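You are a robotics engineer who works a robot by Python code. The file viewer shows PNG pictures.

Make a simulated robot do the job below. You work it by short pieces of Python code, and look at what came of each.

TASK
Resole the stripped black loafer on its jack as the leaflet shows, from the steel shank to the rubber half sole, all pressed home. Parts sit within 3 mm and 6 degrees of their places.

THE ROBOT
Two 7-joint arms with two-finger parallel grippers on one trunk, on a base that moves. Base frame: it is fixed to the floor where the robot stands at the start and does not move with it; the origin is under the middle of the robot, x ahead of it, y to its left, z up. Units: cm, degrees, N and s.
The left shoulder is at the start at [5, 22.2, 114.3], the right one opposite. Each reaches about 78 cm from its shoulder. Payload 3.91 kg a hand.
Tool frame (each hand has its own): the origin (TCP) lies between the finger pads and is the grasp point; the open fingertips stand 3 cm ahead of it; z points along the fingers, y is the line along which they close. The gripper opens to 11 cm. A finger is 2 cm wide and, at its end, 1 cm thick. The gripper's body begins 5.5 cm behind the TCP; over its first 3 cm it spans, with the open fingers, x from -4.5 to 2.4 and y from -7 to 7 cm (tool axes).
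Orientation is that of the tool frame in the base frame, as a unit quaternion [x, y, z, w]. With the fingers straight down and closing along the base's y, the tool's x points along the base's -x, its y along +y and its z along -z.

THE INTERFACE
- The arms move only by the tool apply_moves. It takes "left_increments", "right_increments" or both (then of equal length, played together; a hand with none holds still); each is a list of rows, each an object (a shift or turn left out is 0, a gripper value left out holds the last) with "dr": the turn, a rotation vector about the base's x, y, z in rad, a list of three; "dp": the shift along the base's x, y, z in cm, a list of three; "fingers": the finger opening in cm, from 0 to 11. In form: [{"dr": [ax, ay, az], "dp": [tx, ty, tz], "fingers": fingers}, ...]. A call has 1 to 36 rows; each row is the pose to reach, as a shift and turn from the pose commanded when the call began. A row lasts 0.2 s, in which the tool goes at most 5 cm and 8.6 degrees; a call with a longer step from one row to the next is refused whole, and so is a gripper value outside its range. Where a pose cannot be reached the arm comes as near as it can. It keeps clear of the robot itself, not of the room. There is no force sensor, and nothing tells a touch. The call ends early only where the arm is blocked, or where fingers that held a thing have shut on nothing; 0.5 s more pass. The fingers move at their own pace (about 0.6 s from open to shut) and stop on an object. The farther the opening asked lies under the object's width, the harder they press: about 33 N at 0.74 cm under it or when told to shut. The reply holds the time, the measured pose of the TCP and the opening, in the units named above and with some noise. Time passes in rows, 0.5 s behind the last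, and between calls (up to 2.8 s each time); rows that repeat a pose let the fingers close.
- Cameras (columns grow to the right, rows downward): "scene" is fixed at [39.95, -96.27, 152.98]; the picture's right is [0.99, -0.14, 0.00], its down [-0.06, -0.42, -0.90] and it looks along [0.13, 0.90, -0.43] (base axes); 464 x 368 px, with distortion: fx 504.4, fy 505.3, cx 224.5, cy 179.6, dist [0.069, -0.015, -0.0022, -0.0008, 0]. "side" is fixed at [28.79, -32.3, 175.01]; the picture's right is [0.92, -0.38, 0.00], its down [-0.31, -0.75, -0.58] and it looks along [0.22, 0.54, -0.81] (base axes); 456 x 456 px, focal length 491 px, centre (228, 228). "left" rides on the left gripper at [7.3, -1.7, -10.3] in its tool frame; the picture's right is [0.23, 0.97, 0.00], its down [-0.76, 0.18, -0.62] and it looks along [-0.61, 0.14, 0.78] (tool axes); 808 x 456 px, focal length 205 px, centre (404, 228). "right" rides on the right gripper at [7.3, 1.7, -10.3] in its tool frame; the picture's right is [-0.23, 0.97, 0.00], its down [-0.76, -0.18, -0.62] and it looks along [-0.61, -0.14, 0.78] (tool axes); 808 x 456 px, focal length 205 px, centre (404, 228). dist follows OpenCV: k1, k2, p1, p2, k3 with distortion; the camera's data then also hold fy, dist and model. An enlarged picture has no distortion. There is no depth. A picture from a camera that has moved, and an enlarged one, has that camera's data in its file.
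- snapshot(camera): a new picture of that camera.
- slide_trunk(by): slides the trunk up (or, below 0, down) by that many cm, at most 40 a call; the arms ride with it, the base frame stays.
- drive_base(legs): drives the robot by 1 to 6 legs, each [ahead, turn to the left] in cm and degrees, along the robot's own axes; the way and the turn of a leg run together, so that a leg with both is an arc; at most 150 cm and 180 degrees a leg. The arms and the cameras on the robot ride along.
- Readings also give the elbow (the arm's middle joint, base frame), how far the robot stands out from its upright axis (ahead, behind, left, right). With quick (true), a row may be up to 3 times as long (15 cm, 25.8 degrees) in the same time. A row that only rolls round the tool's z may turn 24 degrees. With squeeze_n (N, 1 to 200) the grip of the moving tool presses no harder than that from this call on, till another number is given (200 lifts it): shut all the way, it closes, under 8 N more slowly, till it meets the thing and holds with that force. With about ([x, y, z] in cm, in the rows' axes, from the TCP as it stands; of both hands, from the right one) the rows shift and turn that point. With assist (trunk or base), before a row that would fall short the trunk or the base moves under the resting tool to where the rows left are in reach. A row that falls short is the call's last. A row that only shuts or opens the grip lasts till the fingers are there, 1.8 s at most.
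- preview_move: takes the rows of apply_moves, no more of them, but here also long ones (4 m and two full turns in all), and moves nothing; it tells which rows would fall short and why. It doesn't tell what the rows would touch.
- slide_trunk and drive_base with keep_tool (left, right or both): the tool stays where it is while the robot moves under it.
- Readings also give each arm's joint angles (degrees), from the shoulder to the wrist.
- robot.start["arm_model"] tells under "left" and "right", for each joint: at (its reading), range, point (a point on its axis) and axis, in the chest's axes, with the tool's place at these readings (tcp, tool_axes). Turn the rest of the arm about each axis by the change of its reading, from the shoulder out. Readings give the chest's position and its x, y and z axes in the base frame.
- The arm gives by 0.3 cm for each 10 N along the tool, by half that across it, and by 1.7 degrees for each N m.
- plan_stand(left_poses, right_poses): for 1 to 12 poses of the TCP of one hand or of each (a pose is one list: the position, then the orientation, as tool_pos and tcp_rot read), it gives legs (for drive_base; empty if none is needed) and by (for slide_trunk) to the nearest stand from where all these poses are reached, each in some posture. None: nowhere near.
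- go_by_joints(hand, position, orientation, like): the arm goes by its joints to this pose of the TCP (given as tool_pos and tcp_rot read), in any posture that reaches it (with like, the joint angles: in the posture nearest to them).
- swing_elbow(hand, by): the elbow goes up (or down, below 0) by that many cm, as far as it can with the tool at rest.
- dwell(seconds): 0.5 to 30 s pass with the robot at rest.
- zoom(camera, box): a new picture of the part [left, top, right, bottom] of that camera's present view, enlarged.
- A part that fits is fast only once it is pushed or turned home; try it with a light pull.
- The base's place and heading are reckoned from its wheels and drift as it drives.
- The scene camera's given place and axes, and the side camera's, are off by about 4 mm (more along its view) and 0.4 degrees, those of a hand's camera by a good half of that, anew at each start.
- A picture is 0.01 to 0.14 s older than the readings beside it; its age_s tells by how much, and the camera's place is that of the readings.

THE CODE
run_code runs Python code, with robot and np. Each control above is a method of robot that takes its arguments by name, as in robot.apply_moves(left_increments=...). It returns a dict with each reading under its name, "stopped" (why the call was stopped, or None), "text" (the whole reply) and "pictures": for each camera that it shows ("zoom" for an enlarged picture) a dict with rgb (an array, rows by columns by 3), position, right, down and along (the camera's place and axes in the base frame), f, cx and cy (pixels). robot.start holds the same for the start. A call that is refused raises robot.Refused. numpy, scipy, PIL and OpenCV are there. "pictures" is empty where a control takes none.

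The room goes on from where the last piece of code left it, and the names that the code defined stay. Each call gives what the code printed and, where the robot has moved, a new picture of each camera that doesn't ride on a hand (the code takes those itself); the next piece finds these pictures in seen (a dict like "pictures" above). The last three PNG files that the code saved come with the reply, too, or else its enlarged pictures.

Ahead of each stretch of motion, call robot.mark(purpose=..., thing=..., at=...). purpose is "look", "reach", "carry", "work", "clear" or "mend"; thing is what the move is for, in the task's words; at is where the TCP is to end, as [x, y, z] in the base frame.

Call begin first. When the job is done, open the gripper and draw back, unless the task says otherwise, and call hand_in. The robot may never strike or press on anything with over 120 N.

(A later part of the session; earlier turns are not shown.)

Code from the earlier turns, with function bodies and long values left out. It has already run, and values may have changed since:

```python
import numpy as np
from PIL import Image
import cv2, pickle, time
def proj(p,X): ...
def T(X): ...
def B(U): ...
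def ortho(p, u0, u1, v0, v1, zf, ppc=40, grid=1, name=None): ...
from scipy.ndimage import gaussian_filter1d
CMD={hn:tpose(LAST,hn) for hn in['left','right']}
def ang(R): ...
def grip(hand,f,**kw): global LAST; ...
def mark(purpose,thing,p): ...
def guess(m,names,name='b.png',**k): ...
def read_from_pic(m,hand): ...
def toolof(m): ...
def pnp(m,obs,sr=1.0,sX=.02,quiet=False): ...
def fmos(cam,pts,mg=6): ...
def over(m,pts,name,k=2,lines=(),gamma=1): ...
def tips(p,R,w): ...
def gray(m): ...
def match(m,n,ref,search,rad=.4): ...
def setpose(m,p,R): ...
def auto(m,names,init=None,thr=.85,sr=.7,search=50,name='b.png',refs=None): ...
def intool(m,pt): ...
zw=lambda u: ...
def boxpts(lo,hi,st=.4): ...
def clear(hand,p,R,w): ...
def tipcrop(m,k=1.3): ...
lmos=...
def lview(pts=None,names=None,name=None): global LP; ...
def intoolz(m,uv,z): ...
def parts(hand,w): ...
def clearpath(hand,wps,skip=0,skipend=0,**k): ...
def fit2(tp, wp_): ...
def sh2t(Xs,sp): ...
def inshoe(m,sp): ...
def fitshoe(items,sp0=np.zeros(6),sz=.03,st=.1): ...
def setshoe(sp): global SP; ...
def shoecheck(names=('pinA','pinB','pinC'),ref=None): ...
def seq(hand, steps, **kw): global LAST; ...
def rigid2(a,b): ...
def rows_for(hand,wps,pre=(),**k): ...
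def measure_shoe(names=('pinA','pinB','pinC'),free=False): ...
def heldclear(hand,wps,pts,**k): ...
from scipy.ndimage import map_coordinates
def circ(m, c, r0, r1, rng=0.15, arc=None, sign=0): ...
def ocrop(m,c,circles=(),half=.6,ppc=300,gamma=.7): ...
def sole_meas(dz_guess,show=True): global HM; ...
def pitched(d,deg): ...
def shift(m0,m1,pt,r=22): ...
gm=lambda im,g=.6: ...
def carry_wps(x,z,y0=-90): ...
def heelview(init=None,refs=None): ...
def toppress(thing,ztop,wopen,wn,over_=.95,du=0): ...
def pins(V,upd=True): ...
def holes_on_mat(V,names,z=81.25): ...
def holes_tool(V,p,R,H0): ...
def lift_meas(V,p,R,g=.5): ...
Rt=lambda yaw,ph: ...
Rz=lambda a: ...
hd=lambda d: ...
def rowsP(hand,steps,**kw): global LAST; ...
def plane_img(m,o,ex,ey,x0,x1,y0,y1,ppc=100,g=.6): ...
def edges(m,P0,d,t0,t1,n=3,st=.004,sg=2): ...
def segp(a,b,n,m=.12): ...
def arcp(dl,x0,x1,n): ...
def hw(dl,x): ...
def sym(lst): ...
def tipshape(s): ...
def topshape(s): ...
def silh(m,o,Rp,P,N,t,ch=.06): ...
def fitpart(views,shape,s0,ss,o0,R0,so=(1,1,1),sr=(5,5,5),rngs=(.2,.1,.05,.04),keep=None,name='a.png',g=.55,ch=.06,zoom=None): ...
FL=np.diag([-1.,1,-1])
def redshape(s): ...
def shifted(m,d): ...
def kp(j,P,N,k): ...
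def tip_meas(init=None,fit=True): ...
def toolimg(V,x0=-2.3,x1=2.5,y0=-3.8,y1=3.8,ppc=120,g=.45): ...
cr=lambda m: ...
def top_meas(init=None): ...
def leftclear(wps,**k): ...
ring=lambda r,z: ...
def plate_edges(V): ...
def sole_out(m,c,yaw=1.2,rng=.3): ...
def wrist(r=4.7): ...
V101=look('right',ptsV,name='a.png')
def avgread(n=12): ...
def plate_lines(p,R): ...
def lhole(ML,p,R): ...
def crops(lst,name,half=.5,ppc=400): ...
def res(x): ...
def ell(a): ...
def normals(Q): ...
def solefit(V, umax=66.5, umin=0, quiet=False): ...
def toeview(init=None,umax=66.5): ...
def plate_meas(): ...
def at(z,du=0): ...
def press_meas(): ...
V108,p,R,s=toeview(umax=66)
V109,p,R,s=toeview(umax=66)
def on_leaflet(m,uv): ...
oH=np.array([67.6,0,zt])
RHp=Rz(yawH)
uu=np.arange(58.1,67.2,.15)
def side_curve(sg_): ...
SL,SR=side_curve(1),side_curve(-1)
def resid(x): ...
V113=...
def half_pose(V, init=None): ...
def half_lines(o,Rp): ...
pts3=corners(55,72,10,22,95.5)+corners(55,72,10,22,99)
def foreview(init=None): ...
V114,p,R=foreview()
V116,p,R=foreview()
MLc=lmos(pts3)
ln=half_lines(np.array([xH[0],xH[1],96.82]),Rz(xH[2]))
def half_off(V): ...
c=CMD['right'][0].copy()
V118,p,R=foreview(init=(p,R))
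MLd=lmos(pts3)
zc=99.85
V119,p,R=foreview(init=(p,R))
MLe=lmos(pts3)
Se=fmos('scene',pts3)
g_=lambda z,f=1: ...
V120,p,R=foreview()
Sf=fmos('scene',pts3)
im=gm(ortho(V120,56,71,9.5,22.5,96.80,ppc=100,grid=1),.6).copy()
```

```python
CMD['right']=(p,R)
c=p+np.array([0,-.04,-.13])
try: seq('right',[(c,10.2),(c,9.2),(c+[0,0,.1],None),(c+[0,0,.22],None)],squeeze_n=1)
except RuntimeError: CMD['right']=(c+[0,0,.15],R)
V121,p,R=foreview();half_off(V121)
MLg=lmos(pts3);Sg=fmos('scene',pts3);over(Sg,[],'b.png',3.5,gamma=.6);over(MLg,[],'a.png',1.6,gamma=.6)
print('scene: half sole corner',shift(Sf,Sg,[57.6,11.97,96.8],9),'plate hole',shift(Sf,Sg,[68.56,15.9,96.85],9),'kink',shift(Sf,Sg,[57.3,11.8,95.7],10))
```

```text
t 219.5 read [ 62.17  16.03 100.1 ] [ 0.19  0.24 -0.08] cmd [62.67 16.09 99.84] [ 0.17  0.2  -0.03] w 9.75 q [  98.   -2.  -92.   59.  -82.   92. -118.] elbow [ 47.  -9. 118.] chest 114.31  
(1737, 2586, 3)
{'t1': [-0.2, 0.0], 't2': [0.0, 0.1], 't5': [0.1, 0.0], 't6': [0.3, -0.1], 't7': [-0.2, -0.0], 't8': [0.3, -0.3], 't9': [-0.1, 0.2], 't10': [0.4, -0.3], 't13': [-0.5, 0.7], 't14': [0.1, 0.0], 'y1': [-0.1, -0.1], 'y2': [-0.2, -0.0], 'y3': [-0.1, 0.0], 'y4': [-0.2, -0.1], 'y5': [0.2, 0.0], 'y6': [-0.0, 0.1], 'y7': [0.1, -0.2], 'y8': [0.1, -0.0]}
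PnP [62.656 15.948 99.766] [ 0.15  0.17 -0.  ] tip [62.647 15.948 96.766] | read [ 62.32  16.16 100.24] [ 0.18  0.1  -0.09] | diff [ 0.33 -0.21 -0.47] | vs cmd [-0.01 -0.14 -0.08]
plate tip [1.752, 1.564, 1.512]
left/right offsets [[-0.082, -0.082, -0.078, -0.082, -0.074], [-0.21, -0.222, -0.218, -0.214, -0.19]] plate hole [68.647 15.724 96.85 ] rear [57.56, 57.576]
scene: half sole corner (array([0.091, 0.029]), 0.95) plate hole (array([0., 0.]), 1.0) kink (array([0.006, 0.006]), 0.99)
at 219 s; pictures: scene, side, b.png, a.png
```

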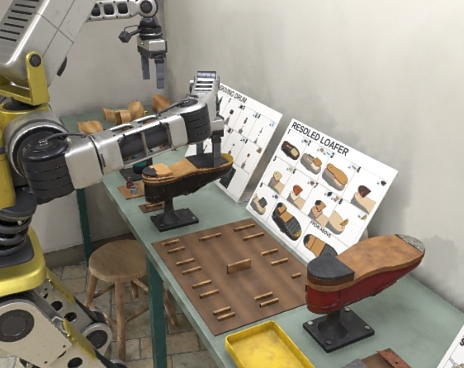

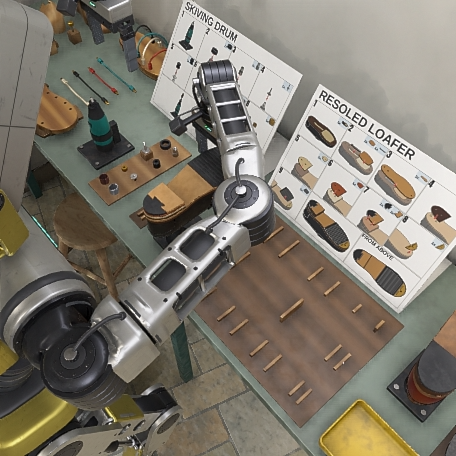

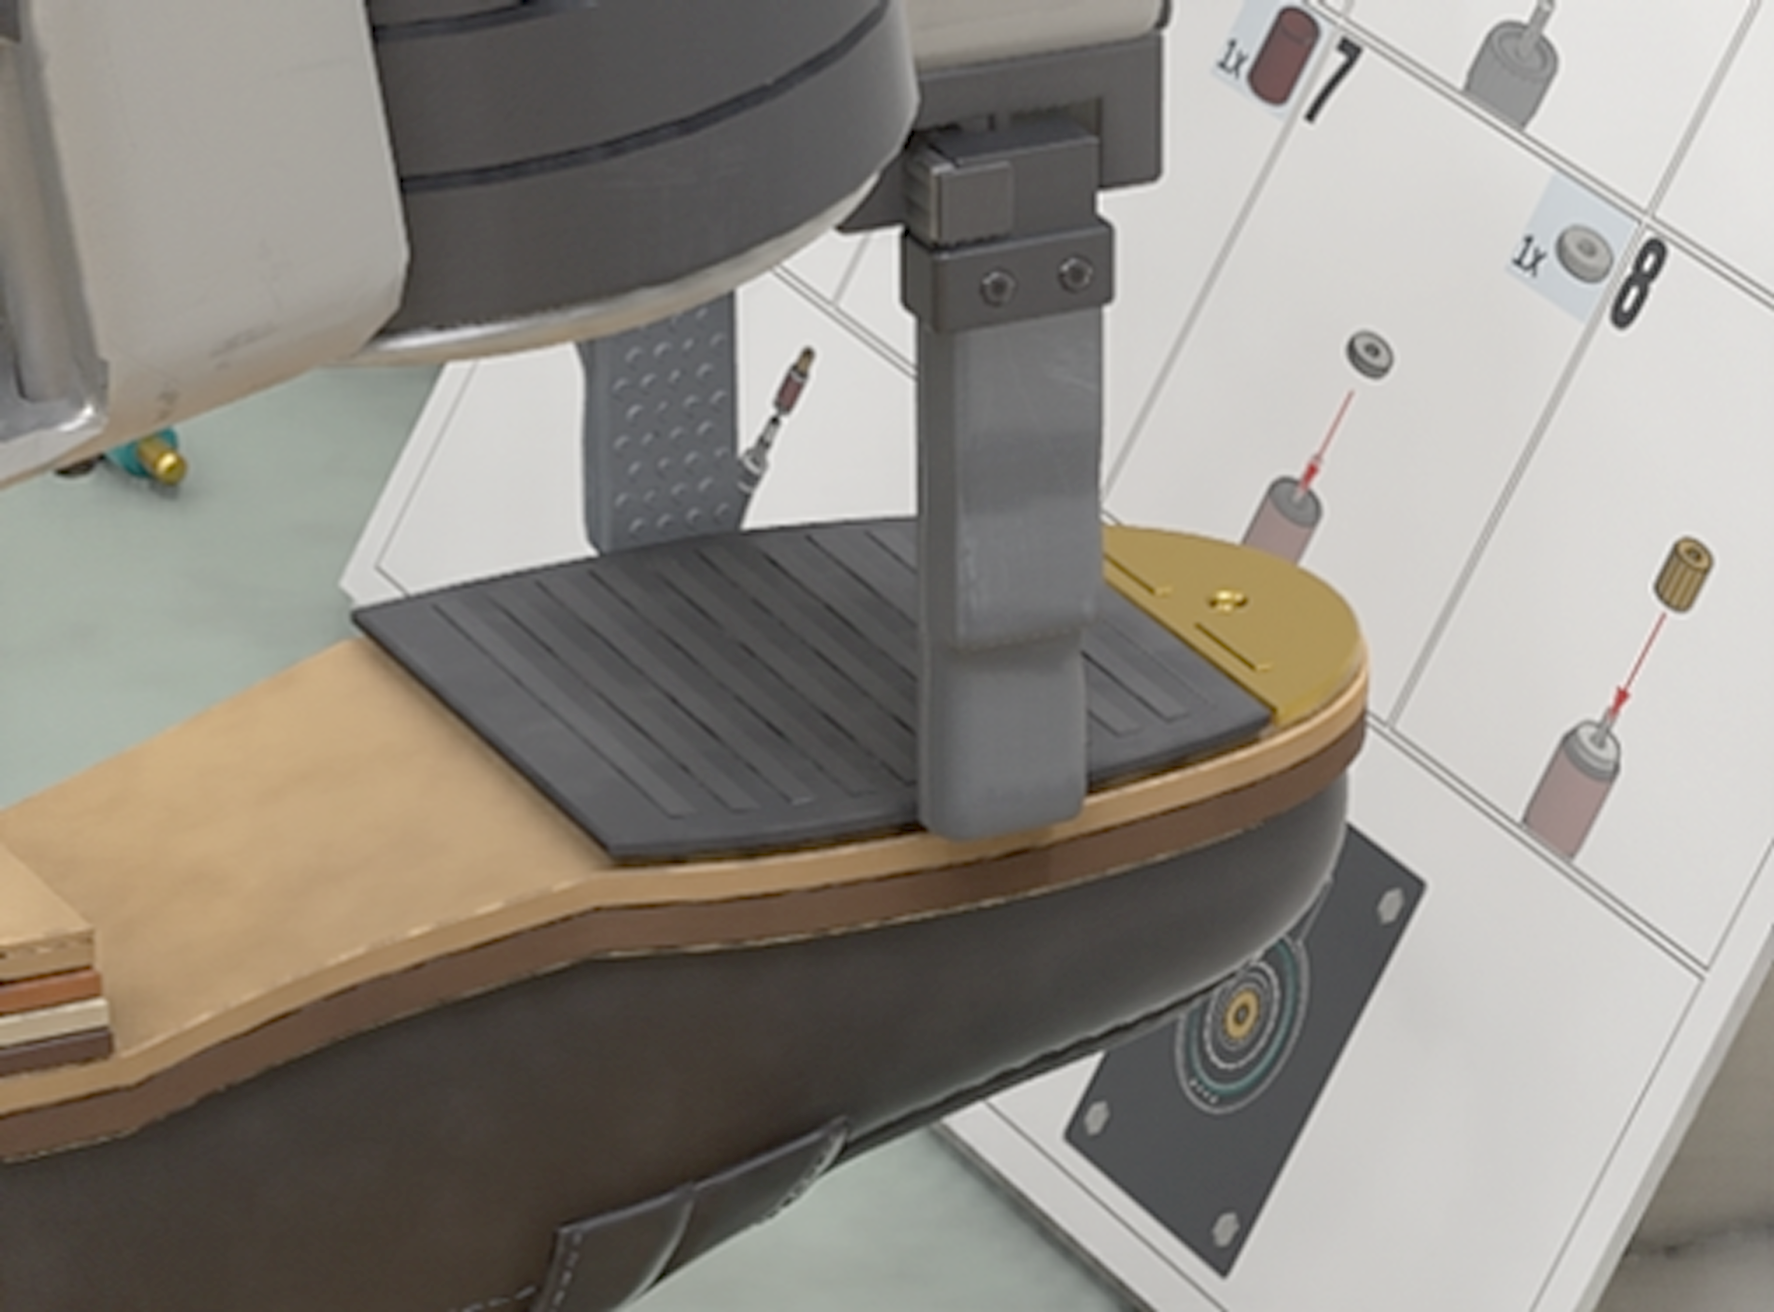

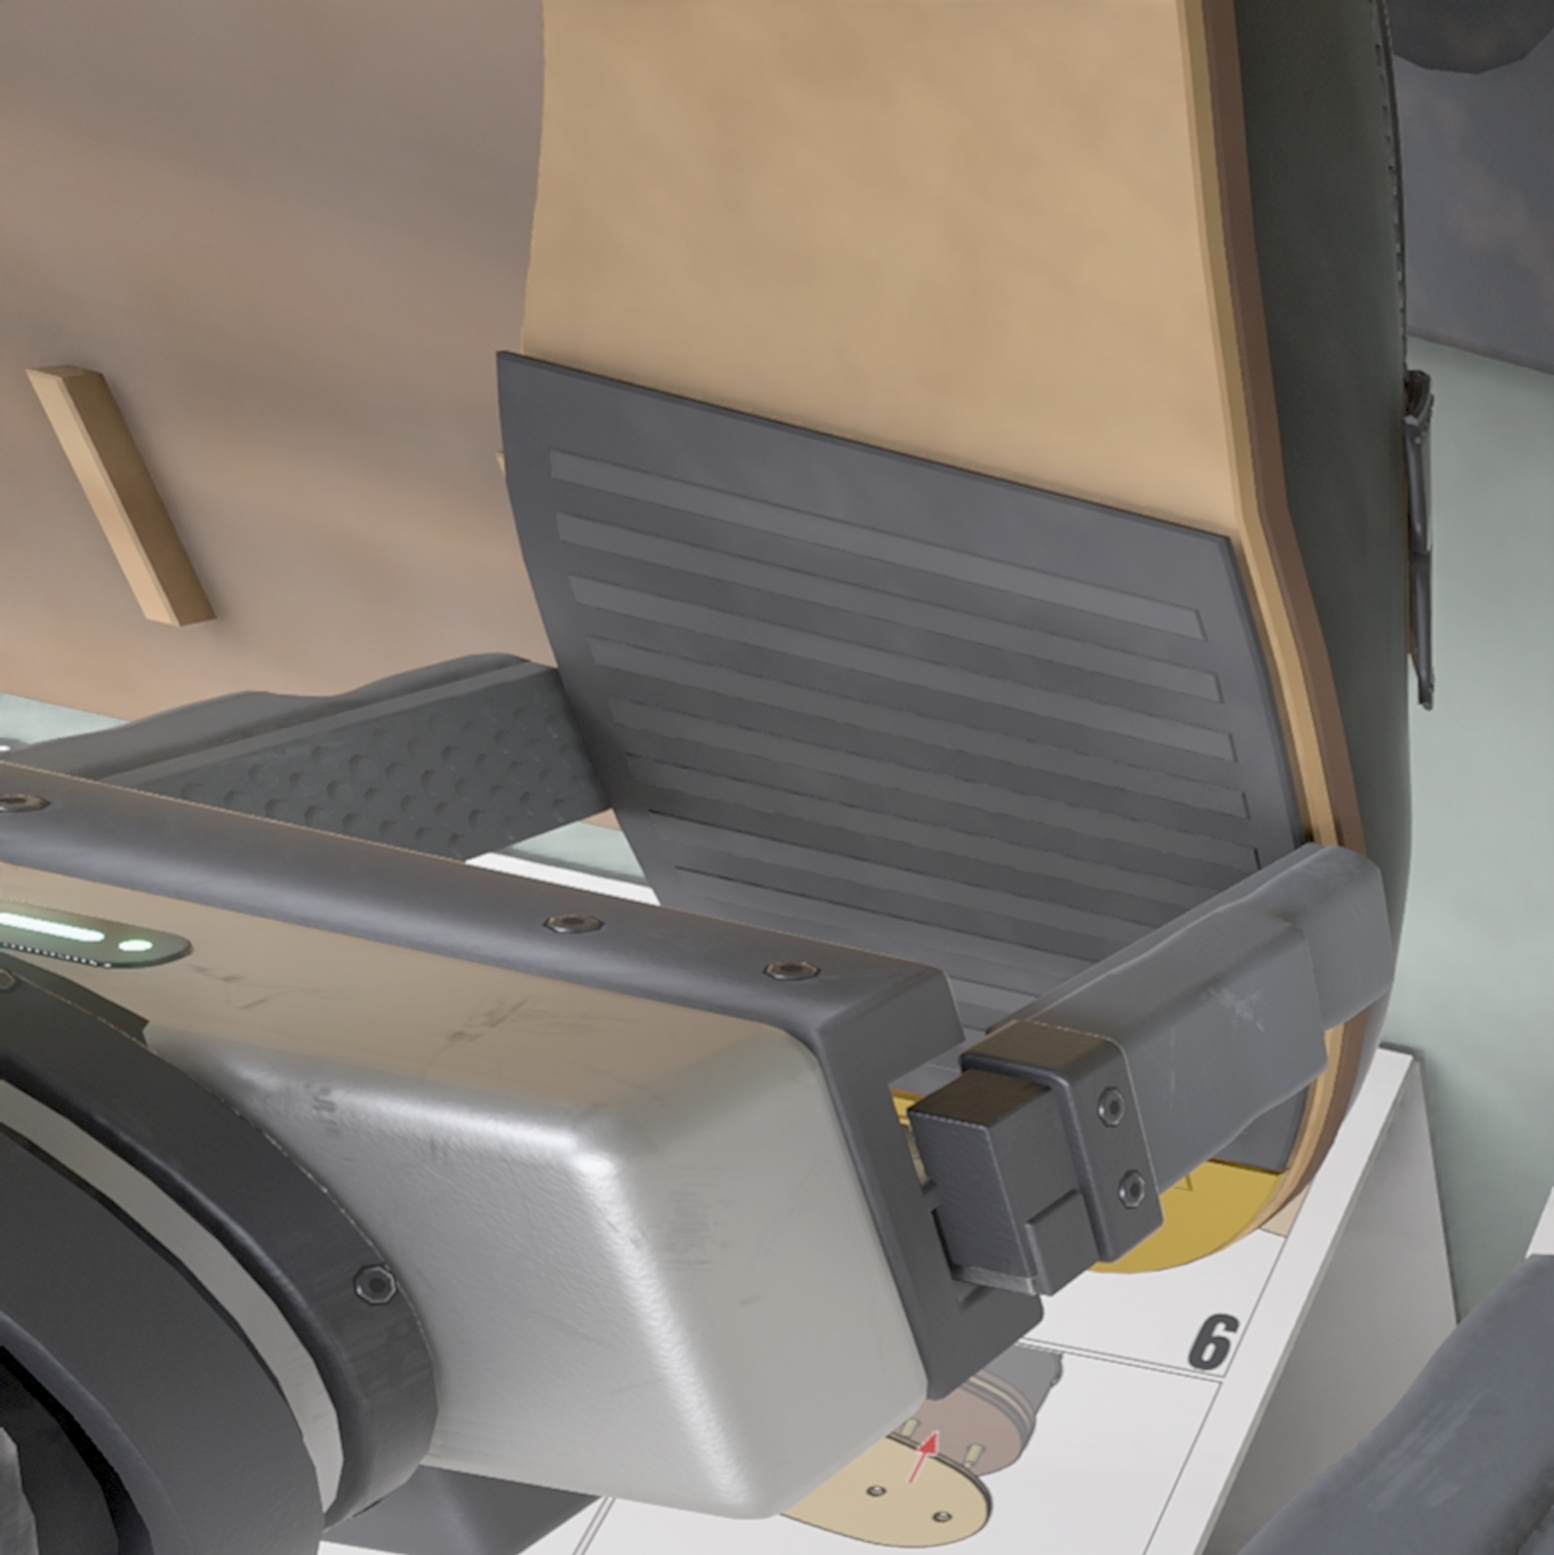

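```python
def redge(V,us,z=96.55):
    o_=[]
    for u_ in us:
        g0_=np.interp(u_,uu,SR) if u_>=58.1 else 11.72+(58.1-u_)*.34
        t=np.arange(-.3,.3,.004);P=np.c_[np.full_like(t,u_),g0_+t,np.full_like(t,z)];uv=proj(V,B(P))-.5
        I=map_coordinates(V['rgb'][...,0].astype(np.float32)-V['rgb'][...,2]*.5,uv.T[::-1],order=1);G=gaussian_filter1d(I,3,order=1);o_.append(g0_+t[G.argmax()])
    return np.array(o_)
us_=np.array([57.45,57.8,58.2,58.6,59.0])
for nm,V in(('V101',V101),('V108',V108),('V116',V116),('V120',V120)): print(nm,redge(V,us_).round(3))
def waist(V):
    o_=[]
    for u_ in(53,54,55,56,57):
        z=np.interp(u_,[51,57.3],[94.9,96.55]);
        o_.append((edges(V,np.array([u_,0,z]),np.array([0,1.,0]),19.3,20.8,1,sg=3)[0][0],edges(V,np.array([u_,0,z]),np.array([0,1.,0]),11.9,13.6,1,sg=3)[0][0]))
    return np.array(o_).T
for nm,V in(('V113',V113),('V114',V114),('V116',V116),('V120',V120),('V121',V121)): print(nm,waist(V).round(3).tolist())
for nm,V in(('V108',V108),('V109',V109),('V114',V114),('V116',V116),('V120',V120),('V121',V121)):
    print(nm,[circ(V,np.array([68.58,15.74,z]),.28,.3,rng=.1)[0].round(3) for z in(96.85,96.9)],T(V['C']).round(2))
```

```text
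V101 [11.913 11.802 11.675 11.558 11.45 ]
V108 [11.917 11.806 11.679 11.566 11.454]
V116 [11.873 11.762 11.635 11.522 11.41 ]
V120 [11.817 11.706 11.575 11.462 11.35 ]
V113 [[20.02, 20.324, 20.416, 20.52, 20.616], [12.524, 12.724, 12.556, 12.304, 12.028]]
Traceback (most recent call last):
  File "code195", line 16, in <module>
    for nm,V in(('V113',V113),('V114',V114),('V116',V116),('V120',V120),('V121',V121)): print(nm,waist(V).round(3).tolist())
                                                                                                 ~~~~~^^^
  File "code195", line 14, in waist
    o_.append((edges(V,np.array([u_,0,z]),np.array([0,1.,0]),19.3,20.8,1,sg=3)[0][0],edges(V,np.array([u_,0,z]),np.array([0,1.,0]),11.9,13.6,1,sg=3)[0][0]))
               ~~~~~~~~~~~~~~~~~~~~~~~~~~~~~~~~~~~~~~~~~~~~~~~~~~~~~~~~~~~~~~~^^^
IndexError: list index out of range
at 219 s; pictures: none, as the robot has not moved
```

```python
for nm,V in(('V108',V108),('V116',V116),('V120',V120)):
    print(nm,[circ(V,np.array([68.58,15.74,z]),.28,.3,rng=.1)[0].round(3) for z in(96.85,96.9)],T(V['C']).round(2))
CMD['right']=(p,R)
def hp_init(p,R,o,Rp):
    # tool pose in the pick-up frame, given the part's pose now
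    Q=RHp@Rp.T;return oH+Q@(p-o),Q@R
ini=hp_init(p,R,np.array([62.43,15.97,96.95]),Rz(-.2))
o2,R2=half_pose(V121,ini);print(o2,ang(R@R2@FL),'part',p+R@o2)
oG=np.array([62.475,16.01,96.79]);RG=Rz(.2)
Rg=RG@R2.T;pg=oG-Rg@o2;print(pg,ang(Rg))
assert np.linalg.norm(pg-p)<.4 and abs(np.array(ang(Rg))).max()<1.2
mark('mend','rubber half sole',pg)
rowsP('right',[(p+[0,0,.4],R,None),(pg+[0,0,1.3],Rg,None),(pg+[0,0,1.8],Rg,None),(pg+[0,0,1.5],Rg,None),(pg+[0,0,.8],Rg,None),(pg+[0,0,.35],Rg,None)],squeeze_n=3)
def half_meas():
    V,p,R=foreview();o_,R_=half_pose(V,ini);print('in tool',o_.round(3),'part ypr',ang(R@R_@FL),'err',(p+R@o_-oG).round(3));return V,p,R,p+R@o_-oG
V122,p,R,e=half_meas()
Sh=fmos('scene',pts3);over(Sh,[],'b.png',3.5,gamma=.6)
```

```text
V108 [array([68.594, 15.757, 96.85 ]), array([68.564, 15.766, 96.9  ])] [ 60.73  17.79 110.35]
V116 [array([68.624, 15.718, 96.85 ]), array([68.576, 15.727, 96.9  ])] [ 55.15  17.98 111.02]
V120 [array([68.642, 15.718, 96.85 ]), array([68.591, 15.727, 96.9  ])] [ 55.38  18.02 110.33]
{'h1': [-0.1, -0.5], 'h2': [0.3, 0.3], 'h3': [0.4, 0.1], 'h4': [0.2, -0.1], 'h5': [-0.1, 0.2], 'h6': [-1.2, 0.2], 'h7': [-1.1, -0.2], 'h8': [0.1, -0.2], 'h9': [1.9, 0.2], 'h10': [-0.1, 0.0]}
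[0.23092077 0.0188912  2.73982391] [0.02 0.07 0.59] part [62.41635618 15.96667615 97.02716149]
[62.71069455 16.0208003  99.52946122] [ 0.33  0.1  -0.59]
t 221.1 read [ 62.53  16.12 100.28] [ 0.19 -0.02 -0.58] cmd [62.71 16.02 99.88] [ 0.33  0.1  -0.59] w 9.75 q [  98.   -3.  -93.   58.  -82.   92. -119.] elbow [ 47.  -8. 118.] chest 114.3  
(1712, 2608, 3)
{'t1': [-0.2, 0.1], 't2': [-0.0, 0.0], 't5': [0.1, -0.0], 't6': [0.3, -0.2], 't7': [0.1, -0.2], 't8': [0.1, -0.1], 't9': [-0.1, 0.2], 't10': [0.4, -0.2], 't13': [-0.6, 0.6], 't14': [0.0, -0.1], 'y1': [-0.2, 0.0], 'y2': [-0.2, 0.0], 'y3': [-0.1, 0.1], 'y4': [-0.1, -0.0], 'y5': [0.2, -0.0], 'y6': [0.1, 0.1], 'y7': [0.1, -0.1], 'y8': [0.1, -0.0]}
PnP [62.833 16.005 99.846] [ 0.19 -0.05 -0.67] tip [62.836 15.97  96.846] | read [ 62.54  16.23 100.36] [ 0.34 -0.05 -0.78] | diff [ 0.29 -0.23 -0.51] | vs cmd [ 0.12 -0.02 -0.03]
plate tip [1.628, 1.588, 1.848]
{'h1': [0.1, -0.7], 'h2': [-0.4, 0.4], 'h3': [4.1, -0.1], 'h4': [0.4, -0.1], 'h5': [-0.3, -0.1], 'h6': [-1.1, 0.4], 'h7': [-1.1, -0.3], 'h8': [0.2, 0.0], 'h9': [1.9, 0.3], 'h10': [-0.3, 0.1]}
in tool [0.229 0.019 2.749] part ypr [ 0.1  -0.28 -0.02] err [ 0.131 -0.019  0.307]
at 221 s; pictures: scene, side, b.png
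```

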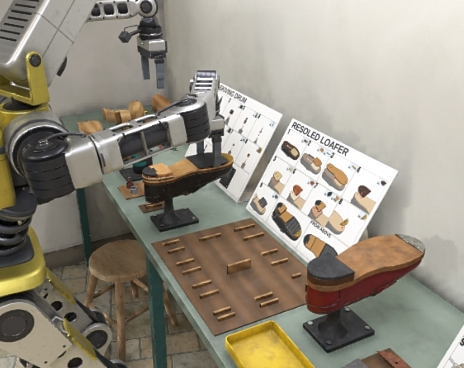

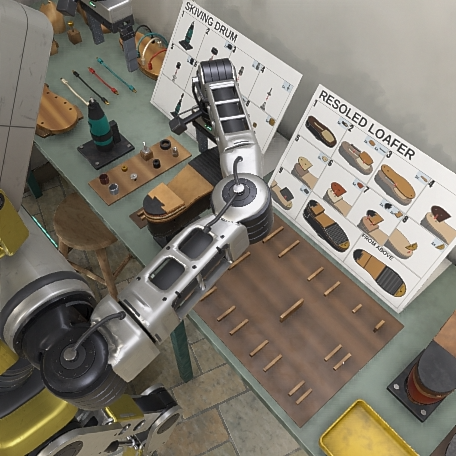

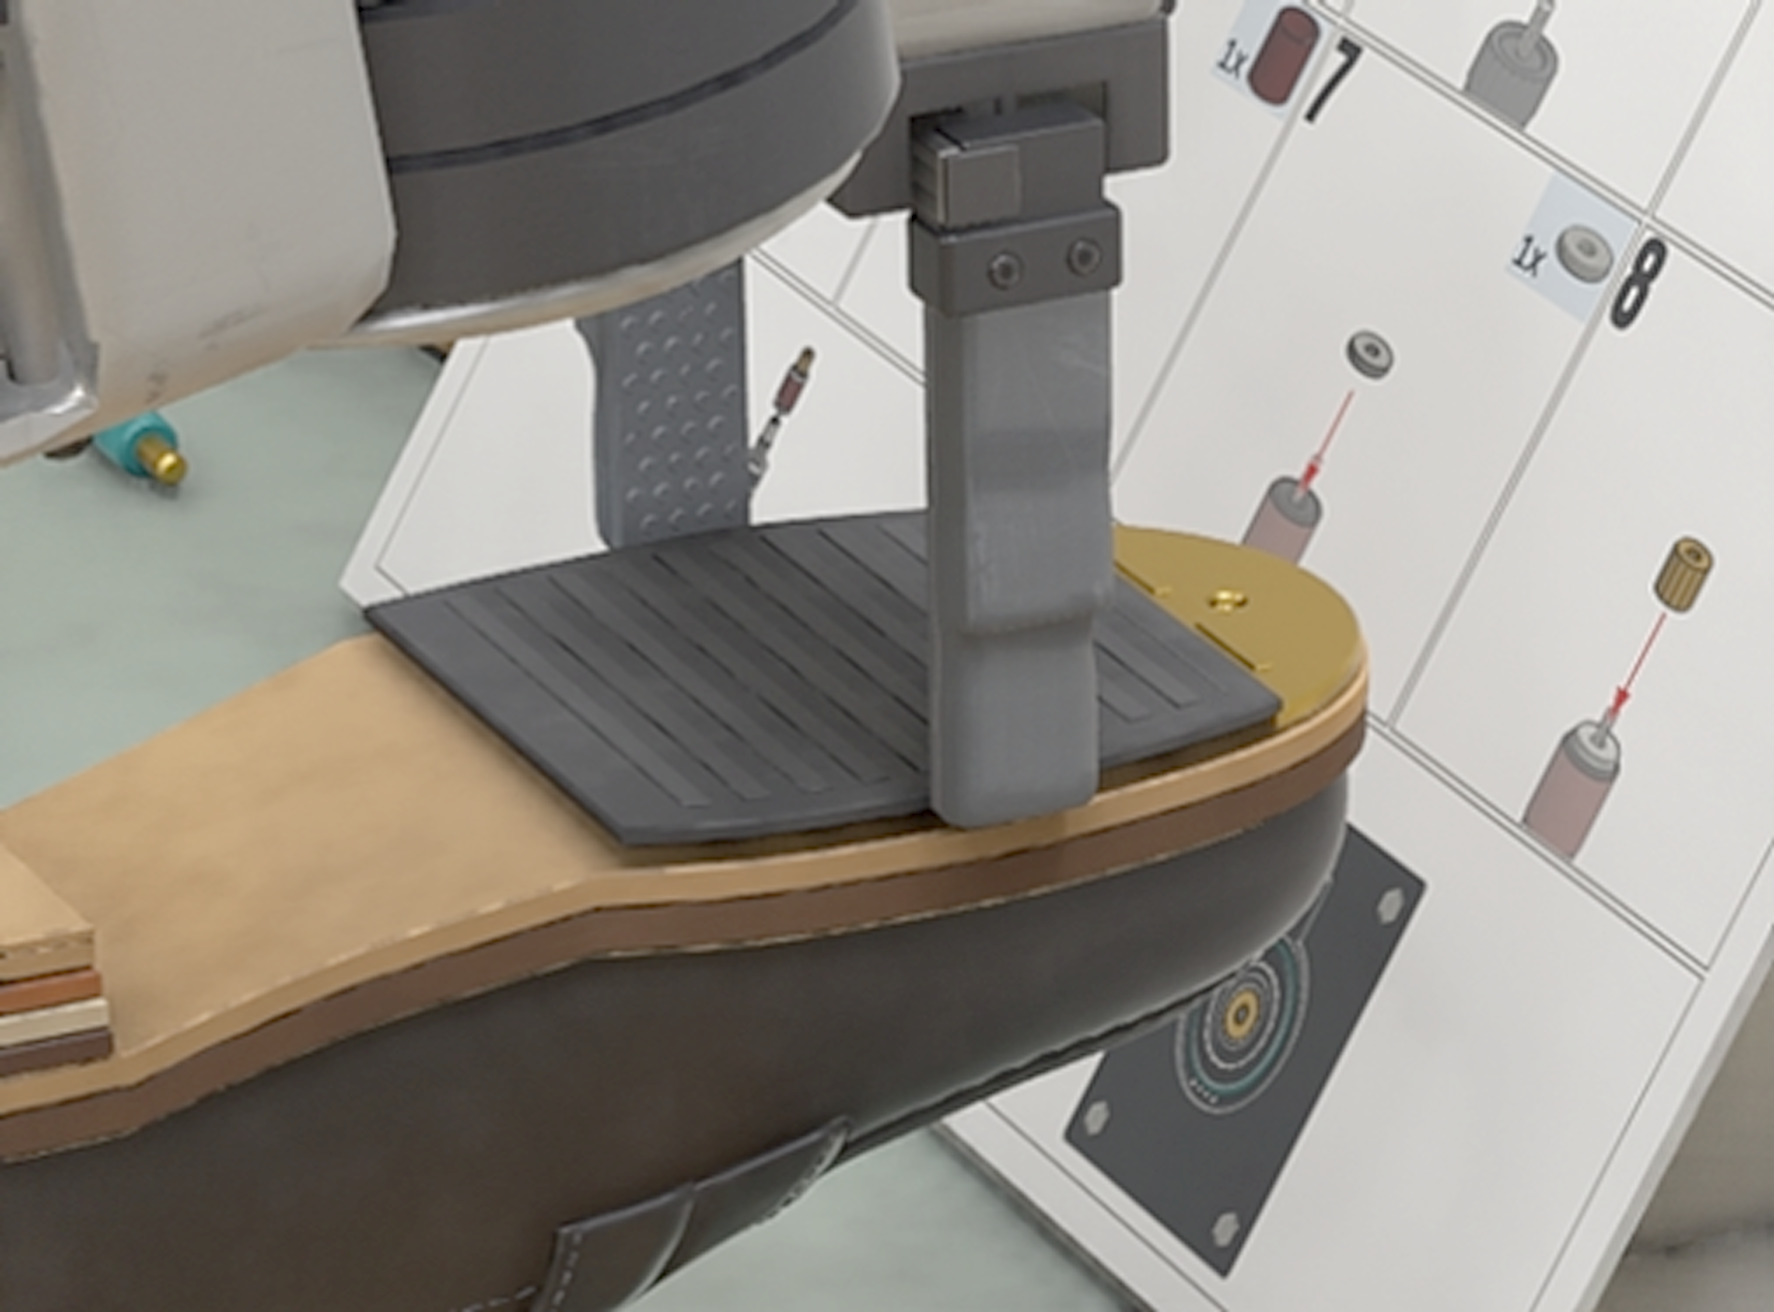

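```python
CMD['right']=(p,R)
seq('right',[(p+[-.12,.01,0],None),(p+[-.14,.015,-.1],None)])
V123,p,R,e=half_meas()
Sh=fmos('scene',pts3);over(Sh,[],'b.png',3.5,gamma=.6)
```

```text
t 221.8 read [ 62.17  16.39 100.17] [ 0.19 -0.14 -0.6 ] cmd [62.69 16.02 99.75] [ 0.19 -0.05 -0.67] w 9.75 q [  98.   -2.  -93.   59.  -82.   92. -118.] elbow [ 47.  -8. 118.] chest 114.3  
(1730, 2589, 3)
{'t1': [-0.2, 0.1], 't2': [-0.1, 0.1], 't5': [0.1, -0.1], 't6': [-0.1, -0.2], 't7': [-0.1, -0.0], 't8': [0.4, -0.2], 't9': [-0.1, 0.2], 't10': [0.5, 0.0], 't13': [-0.4, 0.4], 't14': [0.0, 0.0], 'y1': [0.1, -0.1], 'y2': [-0.2, 0.0], 'y3': [-0.1, 0.0], 'y4': [-0.2, -0.1], 'y5': [0.2, 0.0], 'y6': [0.0, 0.1], 'y7': [0.2, -0.3], 'y8': [0.0, -0.1]}
PnP [62.611 16.126 99.778] [ 0.22 -0.07 -0.63] tip [62.615 16.094 96.779] | read [ 62.31  16.21 100.21] [ 0.26 -0.14 -0.77] | diff [ 0.3  -0.09 -0.43] | vs cmd [-0.08  0.11  0.03]
plate tip [2.004, 1.728, 1.628]
{'h1': [-0.9, -0.6], 'h2': [3.4, -0.3], 'h3': [4.0, 0.3], 'h4': [0.4, -0.1], 'h5': [-0.3, 0.2], 'h6': [-1.4, 0.3], 'h7': [-1.5, -0.3], 'h8': [0.2, -0.1], 'h9': [0.7, 0.8], 'h10': [-0.4, -0.0]}
in tool [0.23  0.018 2.747] part ypr [ 0.19 -0.37  0.16] err [-0.091  0.103  0.241]
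at 222 s; pictures: scene, side, b.png
```

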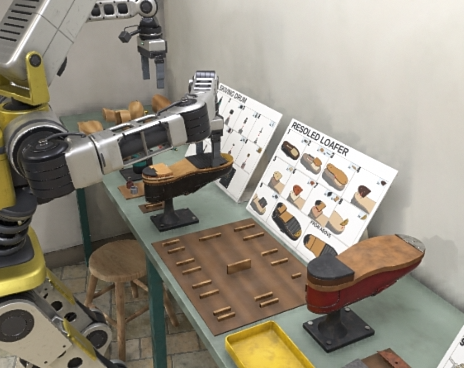

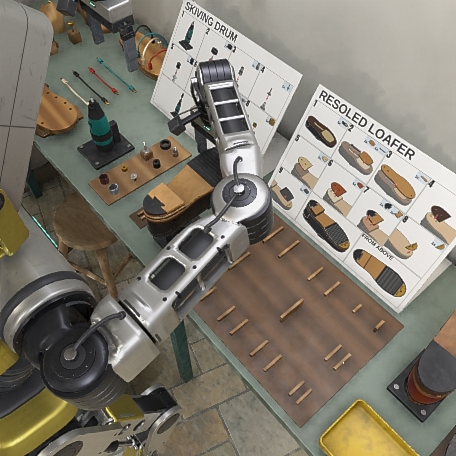

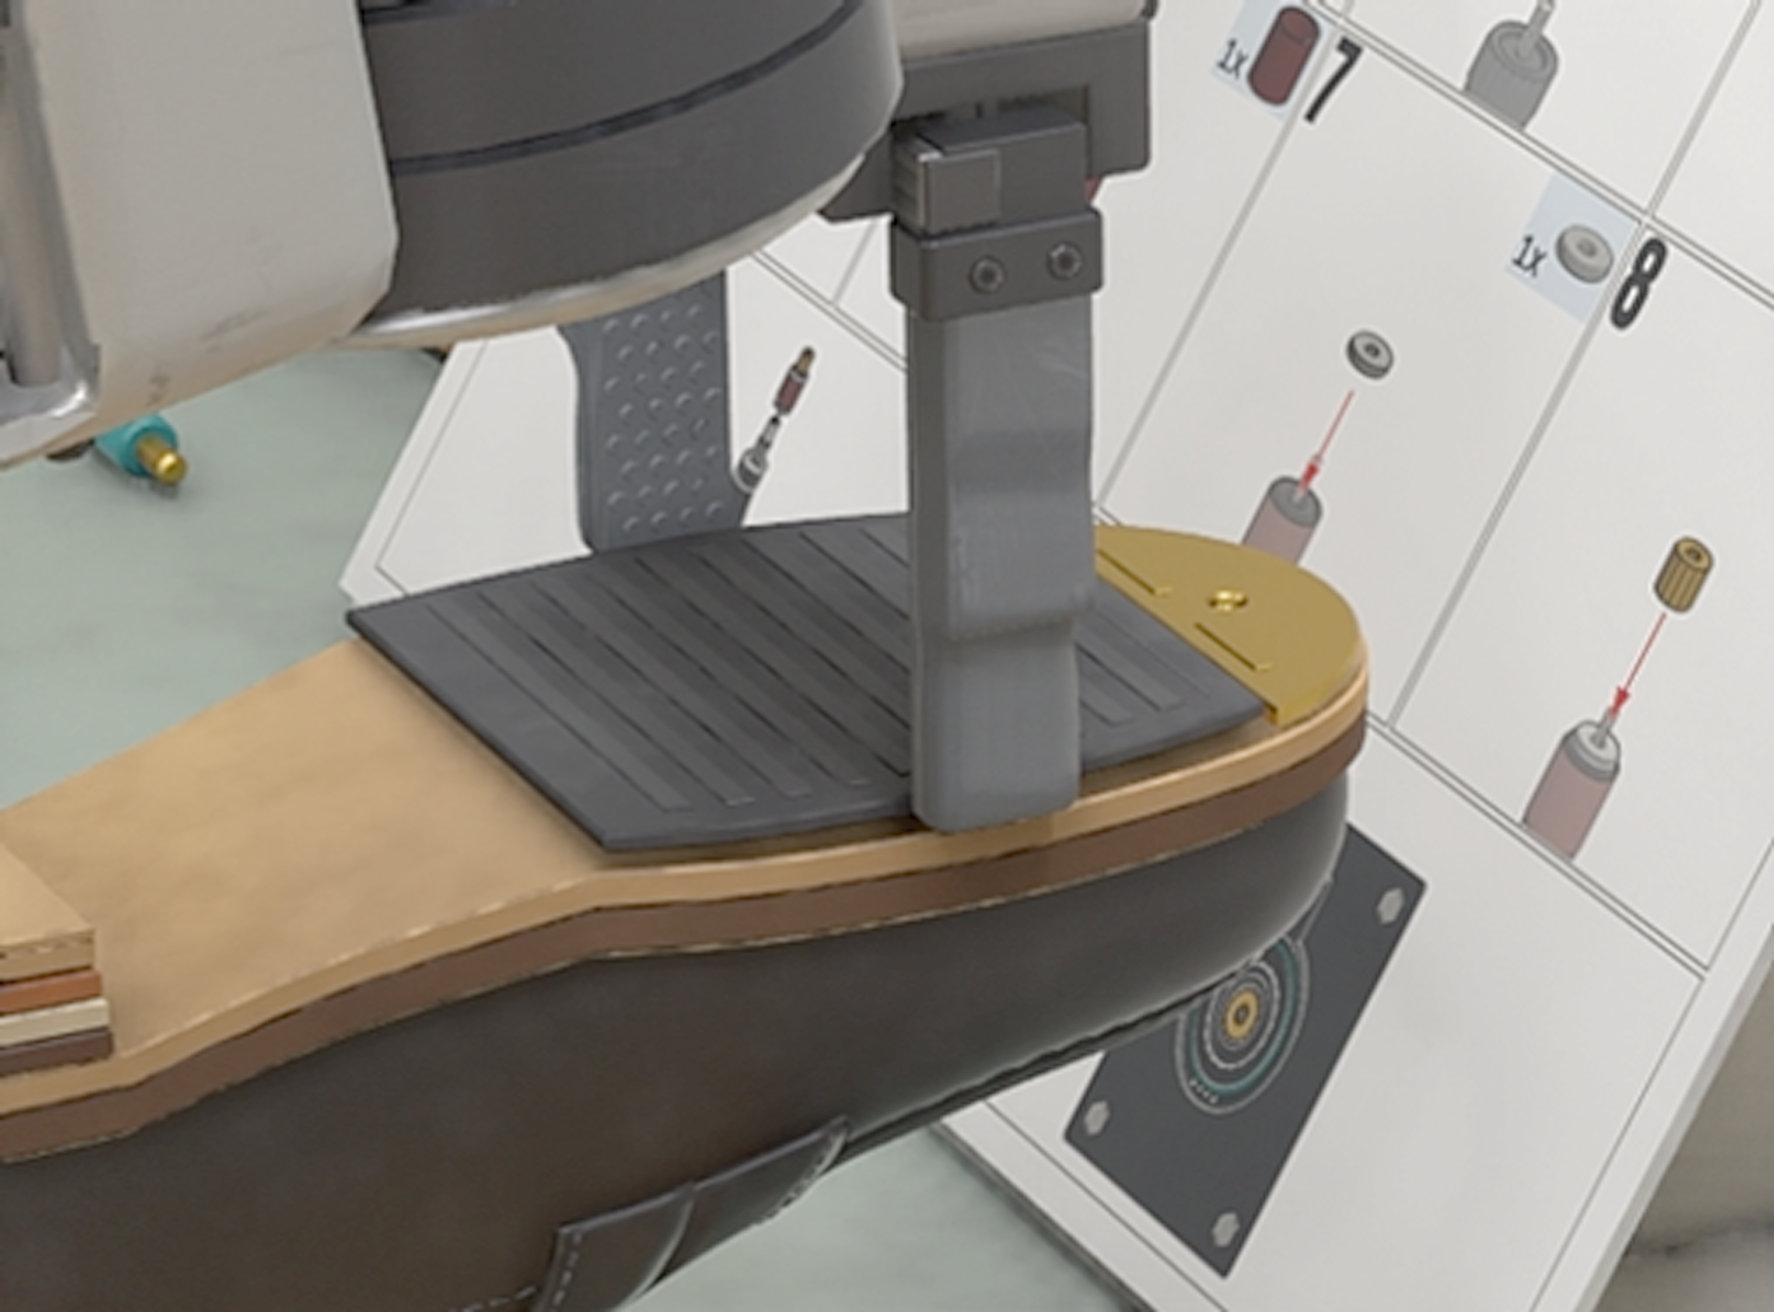

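```python
CMD['right']=(p,R)
seq('right',[(p+[.045,-.05,-.08],None)])
V124,p,R,e=half_meas()
Sh=fmos('scene',pts3);over(Sh,[],'b.png',2.5,gamma=.6)
```

```text
t 222.3 read [ 62.4   16.12 100.14] [ 0.19 -0.   -0.7 ] cmd [62.66 16.08 99.7 ] [ 0.22 -0.07 -0.63] w 9.75 q [  98.   -2.  -93.   59.  -82.   92. -118.] elbow [ 47.  -8. 118.] chest 114.3  
(1723, 2613, 3)
{'t1': [-0.3, 0.2], 't2': [-0.0, 0.1], 't5': [0.1, -0.1], 't6': [0.3, -0.2], 't7': [0.1, -0.1], 't8': [0.2, -0.1], 't9': [-0.1, 0.1], 't10': [0.4, -0.4], 't13': [-0.7, 0.7], 't14': [0.0, -0.0], 'y1': [-0.2, -0.0], 'y2': [-0.2, 0.1], 'y3': [-0.2, 0.0], 'y4': [0.1, 0.0], 'y5': [0.0, -0.0], 'y6': [0.1, -0.1], 'y7': [0.1, -0.2], 'y8': [0.2, -0.0]}
PnP [62.669 16.088 99.718] [ 0.18 -0.06 -0.63] tip [62.672 16.055 96.718] | read [ 62.35  16.24 100.21] [ 0.33 -0.07 -0.76] | diff [ 0.32 -0.15 -0.49] | vs cmd [0.01 0.01 0.02]
plate tip [1.74, 1.552, 1.792]
{'h1': [0.1, -0.6], 'h2': [-0.2, 0.4], 'h3': [4.2, -0.1], 'h4': [0.3, -0.2], 'h5': [-0.1, 0.1], 'h6': [-1.2, 0.4], 'h7': [-1.2, -0.4], 'h8': [0.1, -0.1], 'h9': [1.2, 0.5], 'h10': [-0.5, 0.1]}
in tool [0.229 0.019 2.749] part ypr [ 0.08 -0.42  0.01] err [-0.032  0.066  0.178]
at 222 s; pictures: scene, side, b.png
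```

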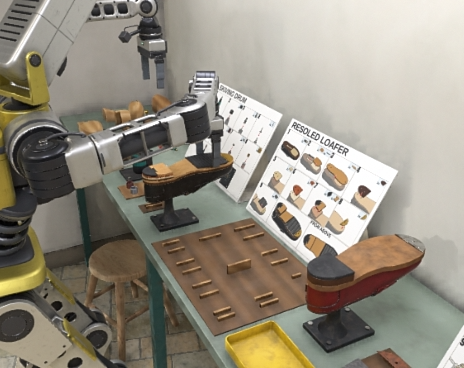

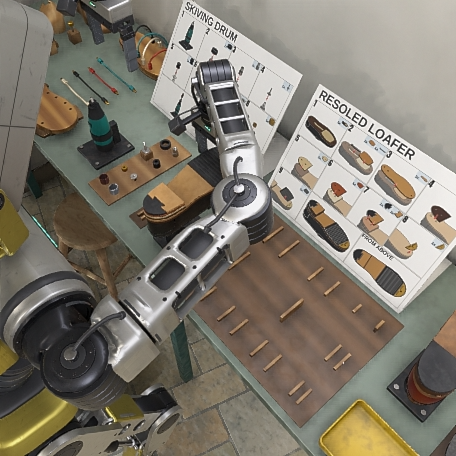

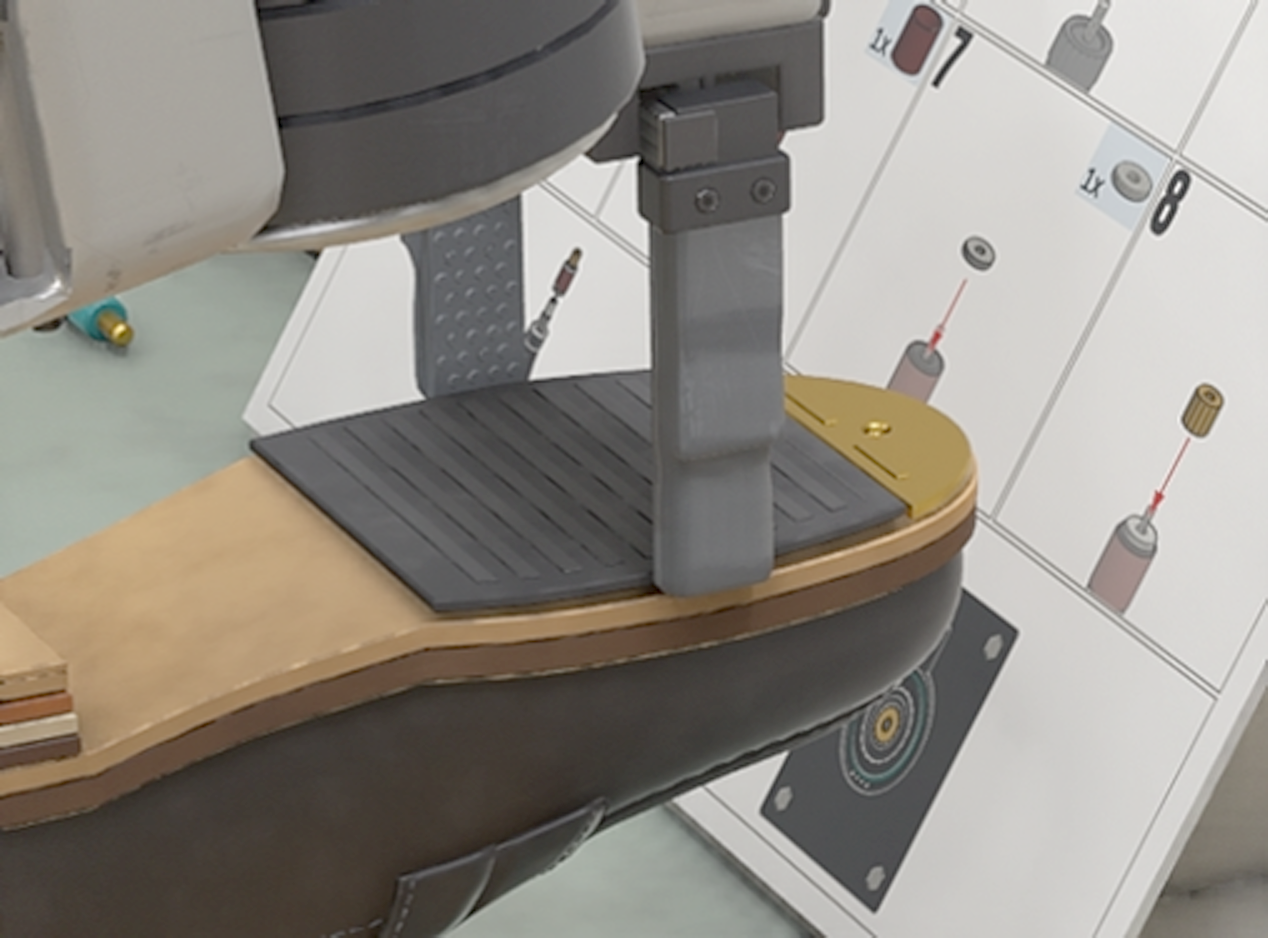

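```python
CMD['right']=(p,R)
seq('right',[(p+[.03,-.062,-.11],None)])
V125,p,R,e=half_meas()
Sh=fmos('scene',pts3);over(Sh,[],'b.png',2.5,gamma=.6)
```

```text
t 222.7 read [ 62.25  16.12 100.14] [ 0.19 -0.15 -0.49] cmd [62.7  16.03 99.61] [ 0.18 -0.06 -0.63] w 9.76 q [  98.   -2.  -93.   59.  -82.   92. -118.] elbow [ 47.  -8. 118.] chest 114.3  
(1727, 2610, 3)
{'t1': [-0.3, 0.0], 't2': [0.0, 0.3], 't5': [0.2, -0.1], 't6': [0.3, -0.1], 't7': [0.1, -0.2], 't8': [0.2, -0.1], 't9': [-0.0, 0.1], 't10': [0.5, -0.3], 't13': [-0.6, 0.7], 't14': [0.0, -0.1], 'y1': [0.0, -0.1], 'y2': [-0.3, 0.1], 'y3': [-0.2, 0.0], 'y4': [-0.1, 0.1], 'y5': [0.1, -0.0], 'y6': [0.0, -0.1], 'y7': [0.0, -0.0], 'y8': [0.1, -0.1]}
PnP [62.605 16.073 99.646] [ 0.24 -0.05 -0.64] tip [62.608 16.04  96.646] | read [ 62.16  16.21 100.17] [ 0.26 -0.26 -0.61] | diff [ 0.44 -0.14 -0.53] | vs cmd [-0.09  0.05  0.04]
plate tip [2.076, 1.652, 1.704]
{'h1': [0.3, -0.5], 'h2': [-0.3, 0.3], 'h3': [2.8, -0.1], 'h4': [0.2, -0.2], 'h5': [-0.1, 0.2], 'h6': [-1.1, 0.2], 'h7': [-1.5, -0.3], 'h8': [0.1, -0.1], 'h9': [1.1, 0.5], 'h10': [-0.3, 0.1]}
in tool [0.23  0.018 2.745] part ypr [ 0.13 -0.19 -0.01] err [-0.098  0.05   0.111]
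at 223 s; pictures: scene, side, b.png
```

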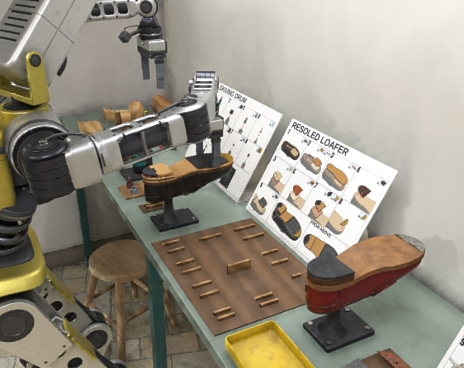

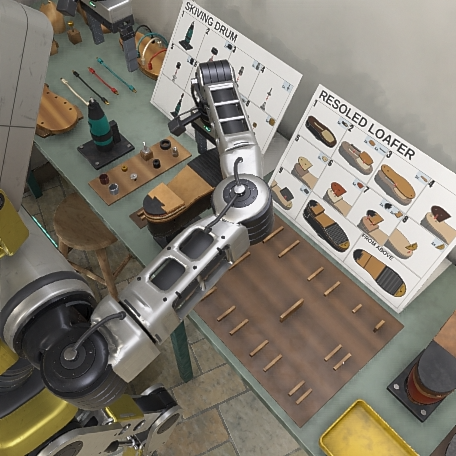

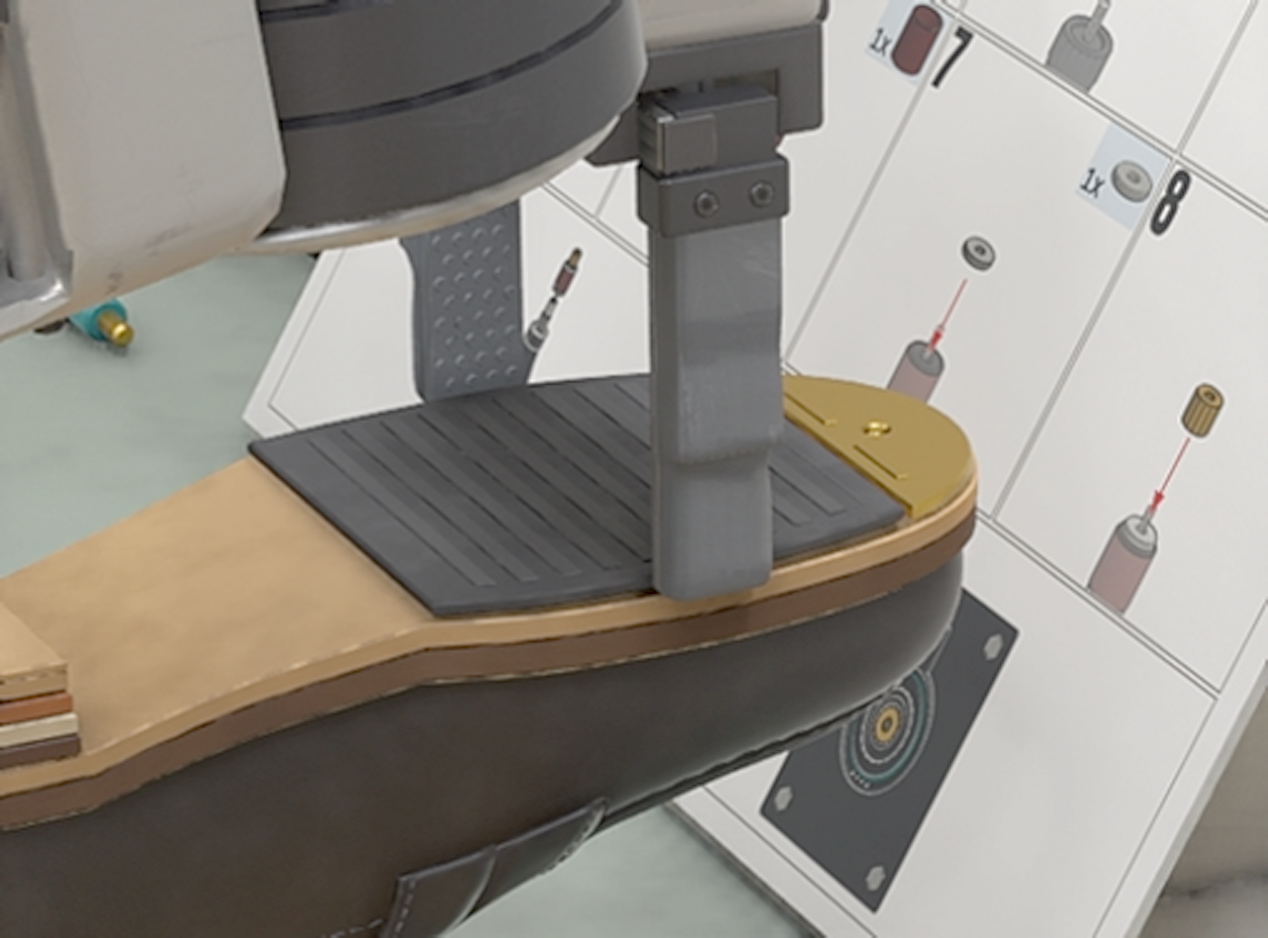

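```python
CMD['right']=(p,R)
seq('right',[(p+[.03,-.02,0],None)])
V126,p,R,e=half_meas()
Sh=fmos('scene',pts3);over(Sh,[],'b.png',2.5,gamma=.6)
```

```text
t 223.1 read [ 62.26  16.11 100.13] [ 0.19 -0.04 -0.47] cmd [62.64 16.05 99.65] [ 0.24 -0.05 -0.64] w 9.76 q [  98.   -2.  -93.   59.  -82.   92. -118.] elbow [ 47.  -8. 118.] chest 114.3  
(1729, 2605, 3)
{'t1': [-0.2, 0.1], 't2': [0.0, -0.0], 't5': [0.2, -0.1], 't6': [0.1, -0.2], 't7': [0.1, -0.2], 't8': [0.2, -0.1], 't9': [-0.1, 0.1], 't10': [0.6, 0.1], 't13': [-0.6, 0.9], 't14': [-0.0, -0.0], 'y1': [-0.1, -0.0], 'y2': [-0.2, -0.0], 'y3': [-0.1, 0.0], 'y4': [-0.1, 0.1], 'y5': [0.2, -0.1], 'y6': [-0.0, -0.0], 'y7': [0.1, -0.1], 'y8': [0.1, -0.1]}
PnP [62.583 16.046 99.603] [ 0.23 -0.05 -0.46] tip [62.585 16.022 96.603] | read [ 62.18  16.2  100.17] [ 0.28 -0.18 -0.49] | diff [ 0.41 -0.15 -0.56] | vs cmd [-0.05 -0.01 -0.04]
plate tip [1.976, 1.732, 1.468]
{'h1': [-0.0, -0.6], 'h2': [-0.0, 0.6], 'h3': [0.6, -0.0], 'h4': [0.2, -0.1], 'h5': [-0.1, 0.1], 'h6': [-0.8, 0.3], 'h7': [-0.8, -0.2], 'h8': [0.1, -0.2], 'h9': [1.4, 0.1], 'h10': [-0.2, 0.0]}
in tool [0.231 0.018 2.743] part ypr [0.1  0.09 0.18] err [-0.12   0.032  0.069]
at 223 s; pictures: scene, side, b.png
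```

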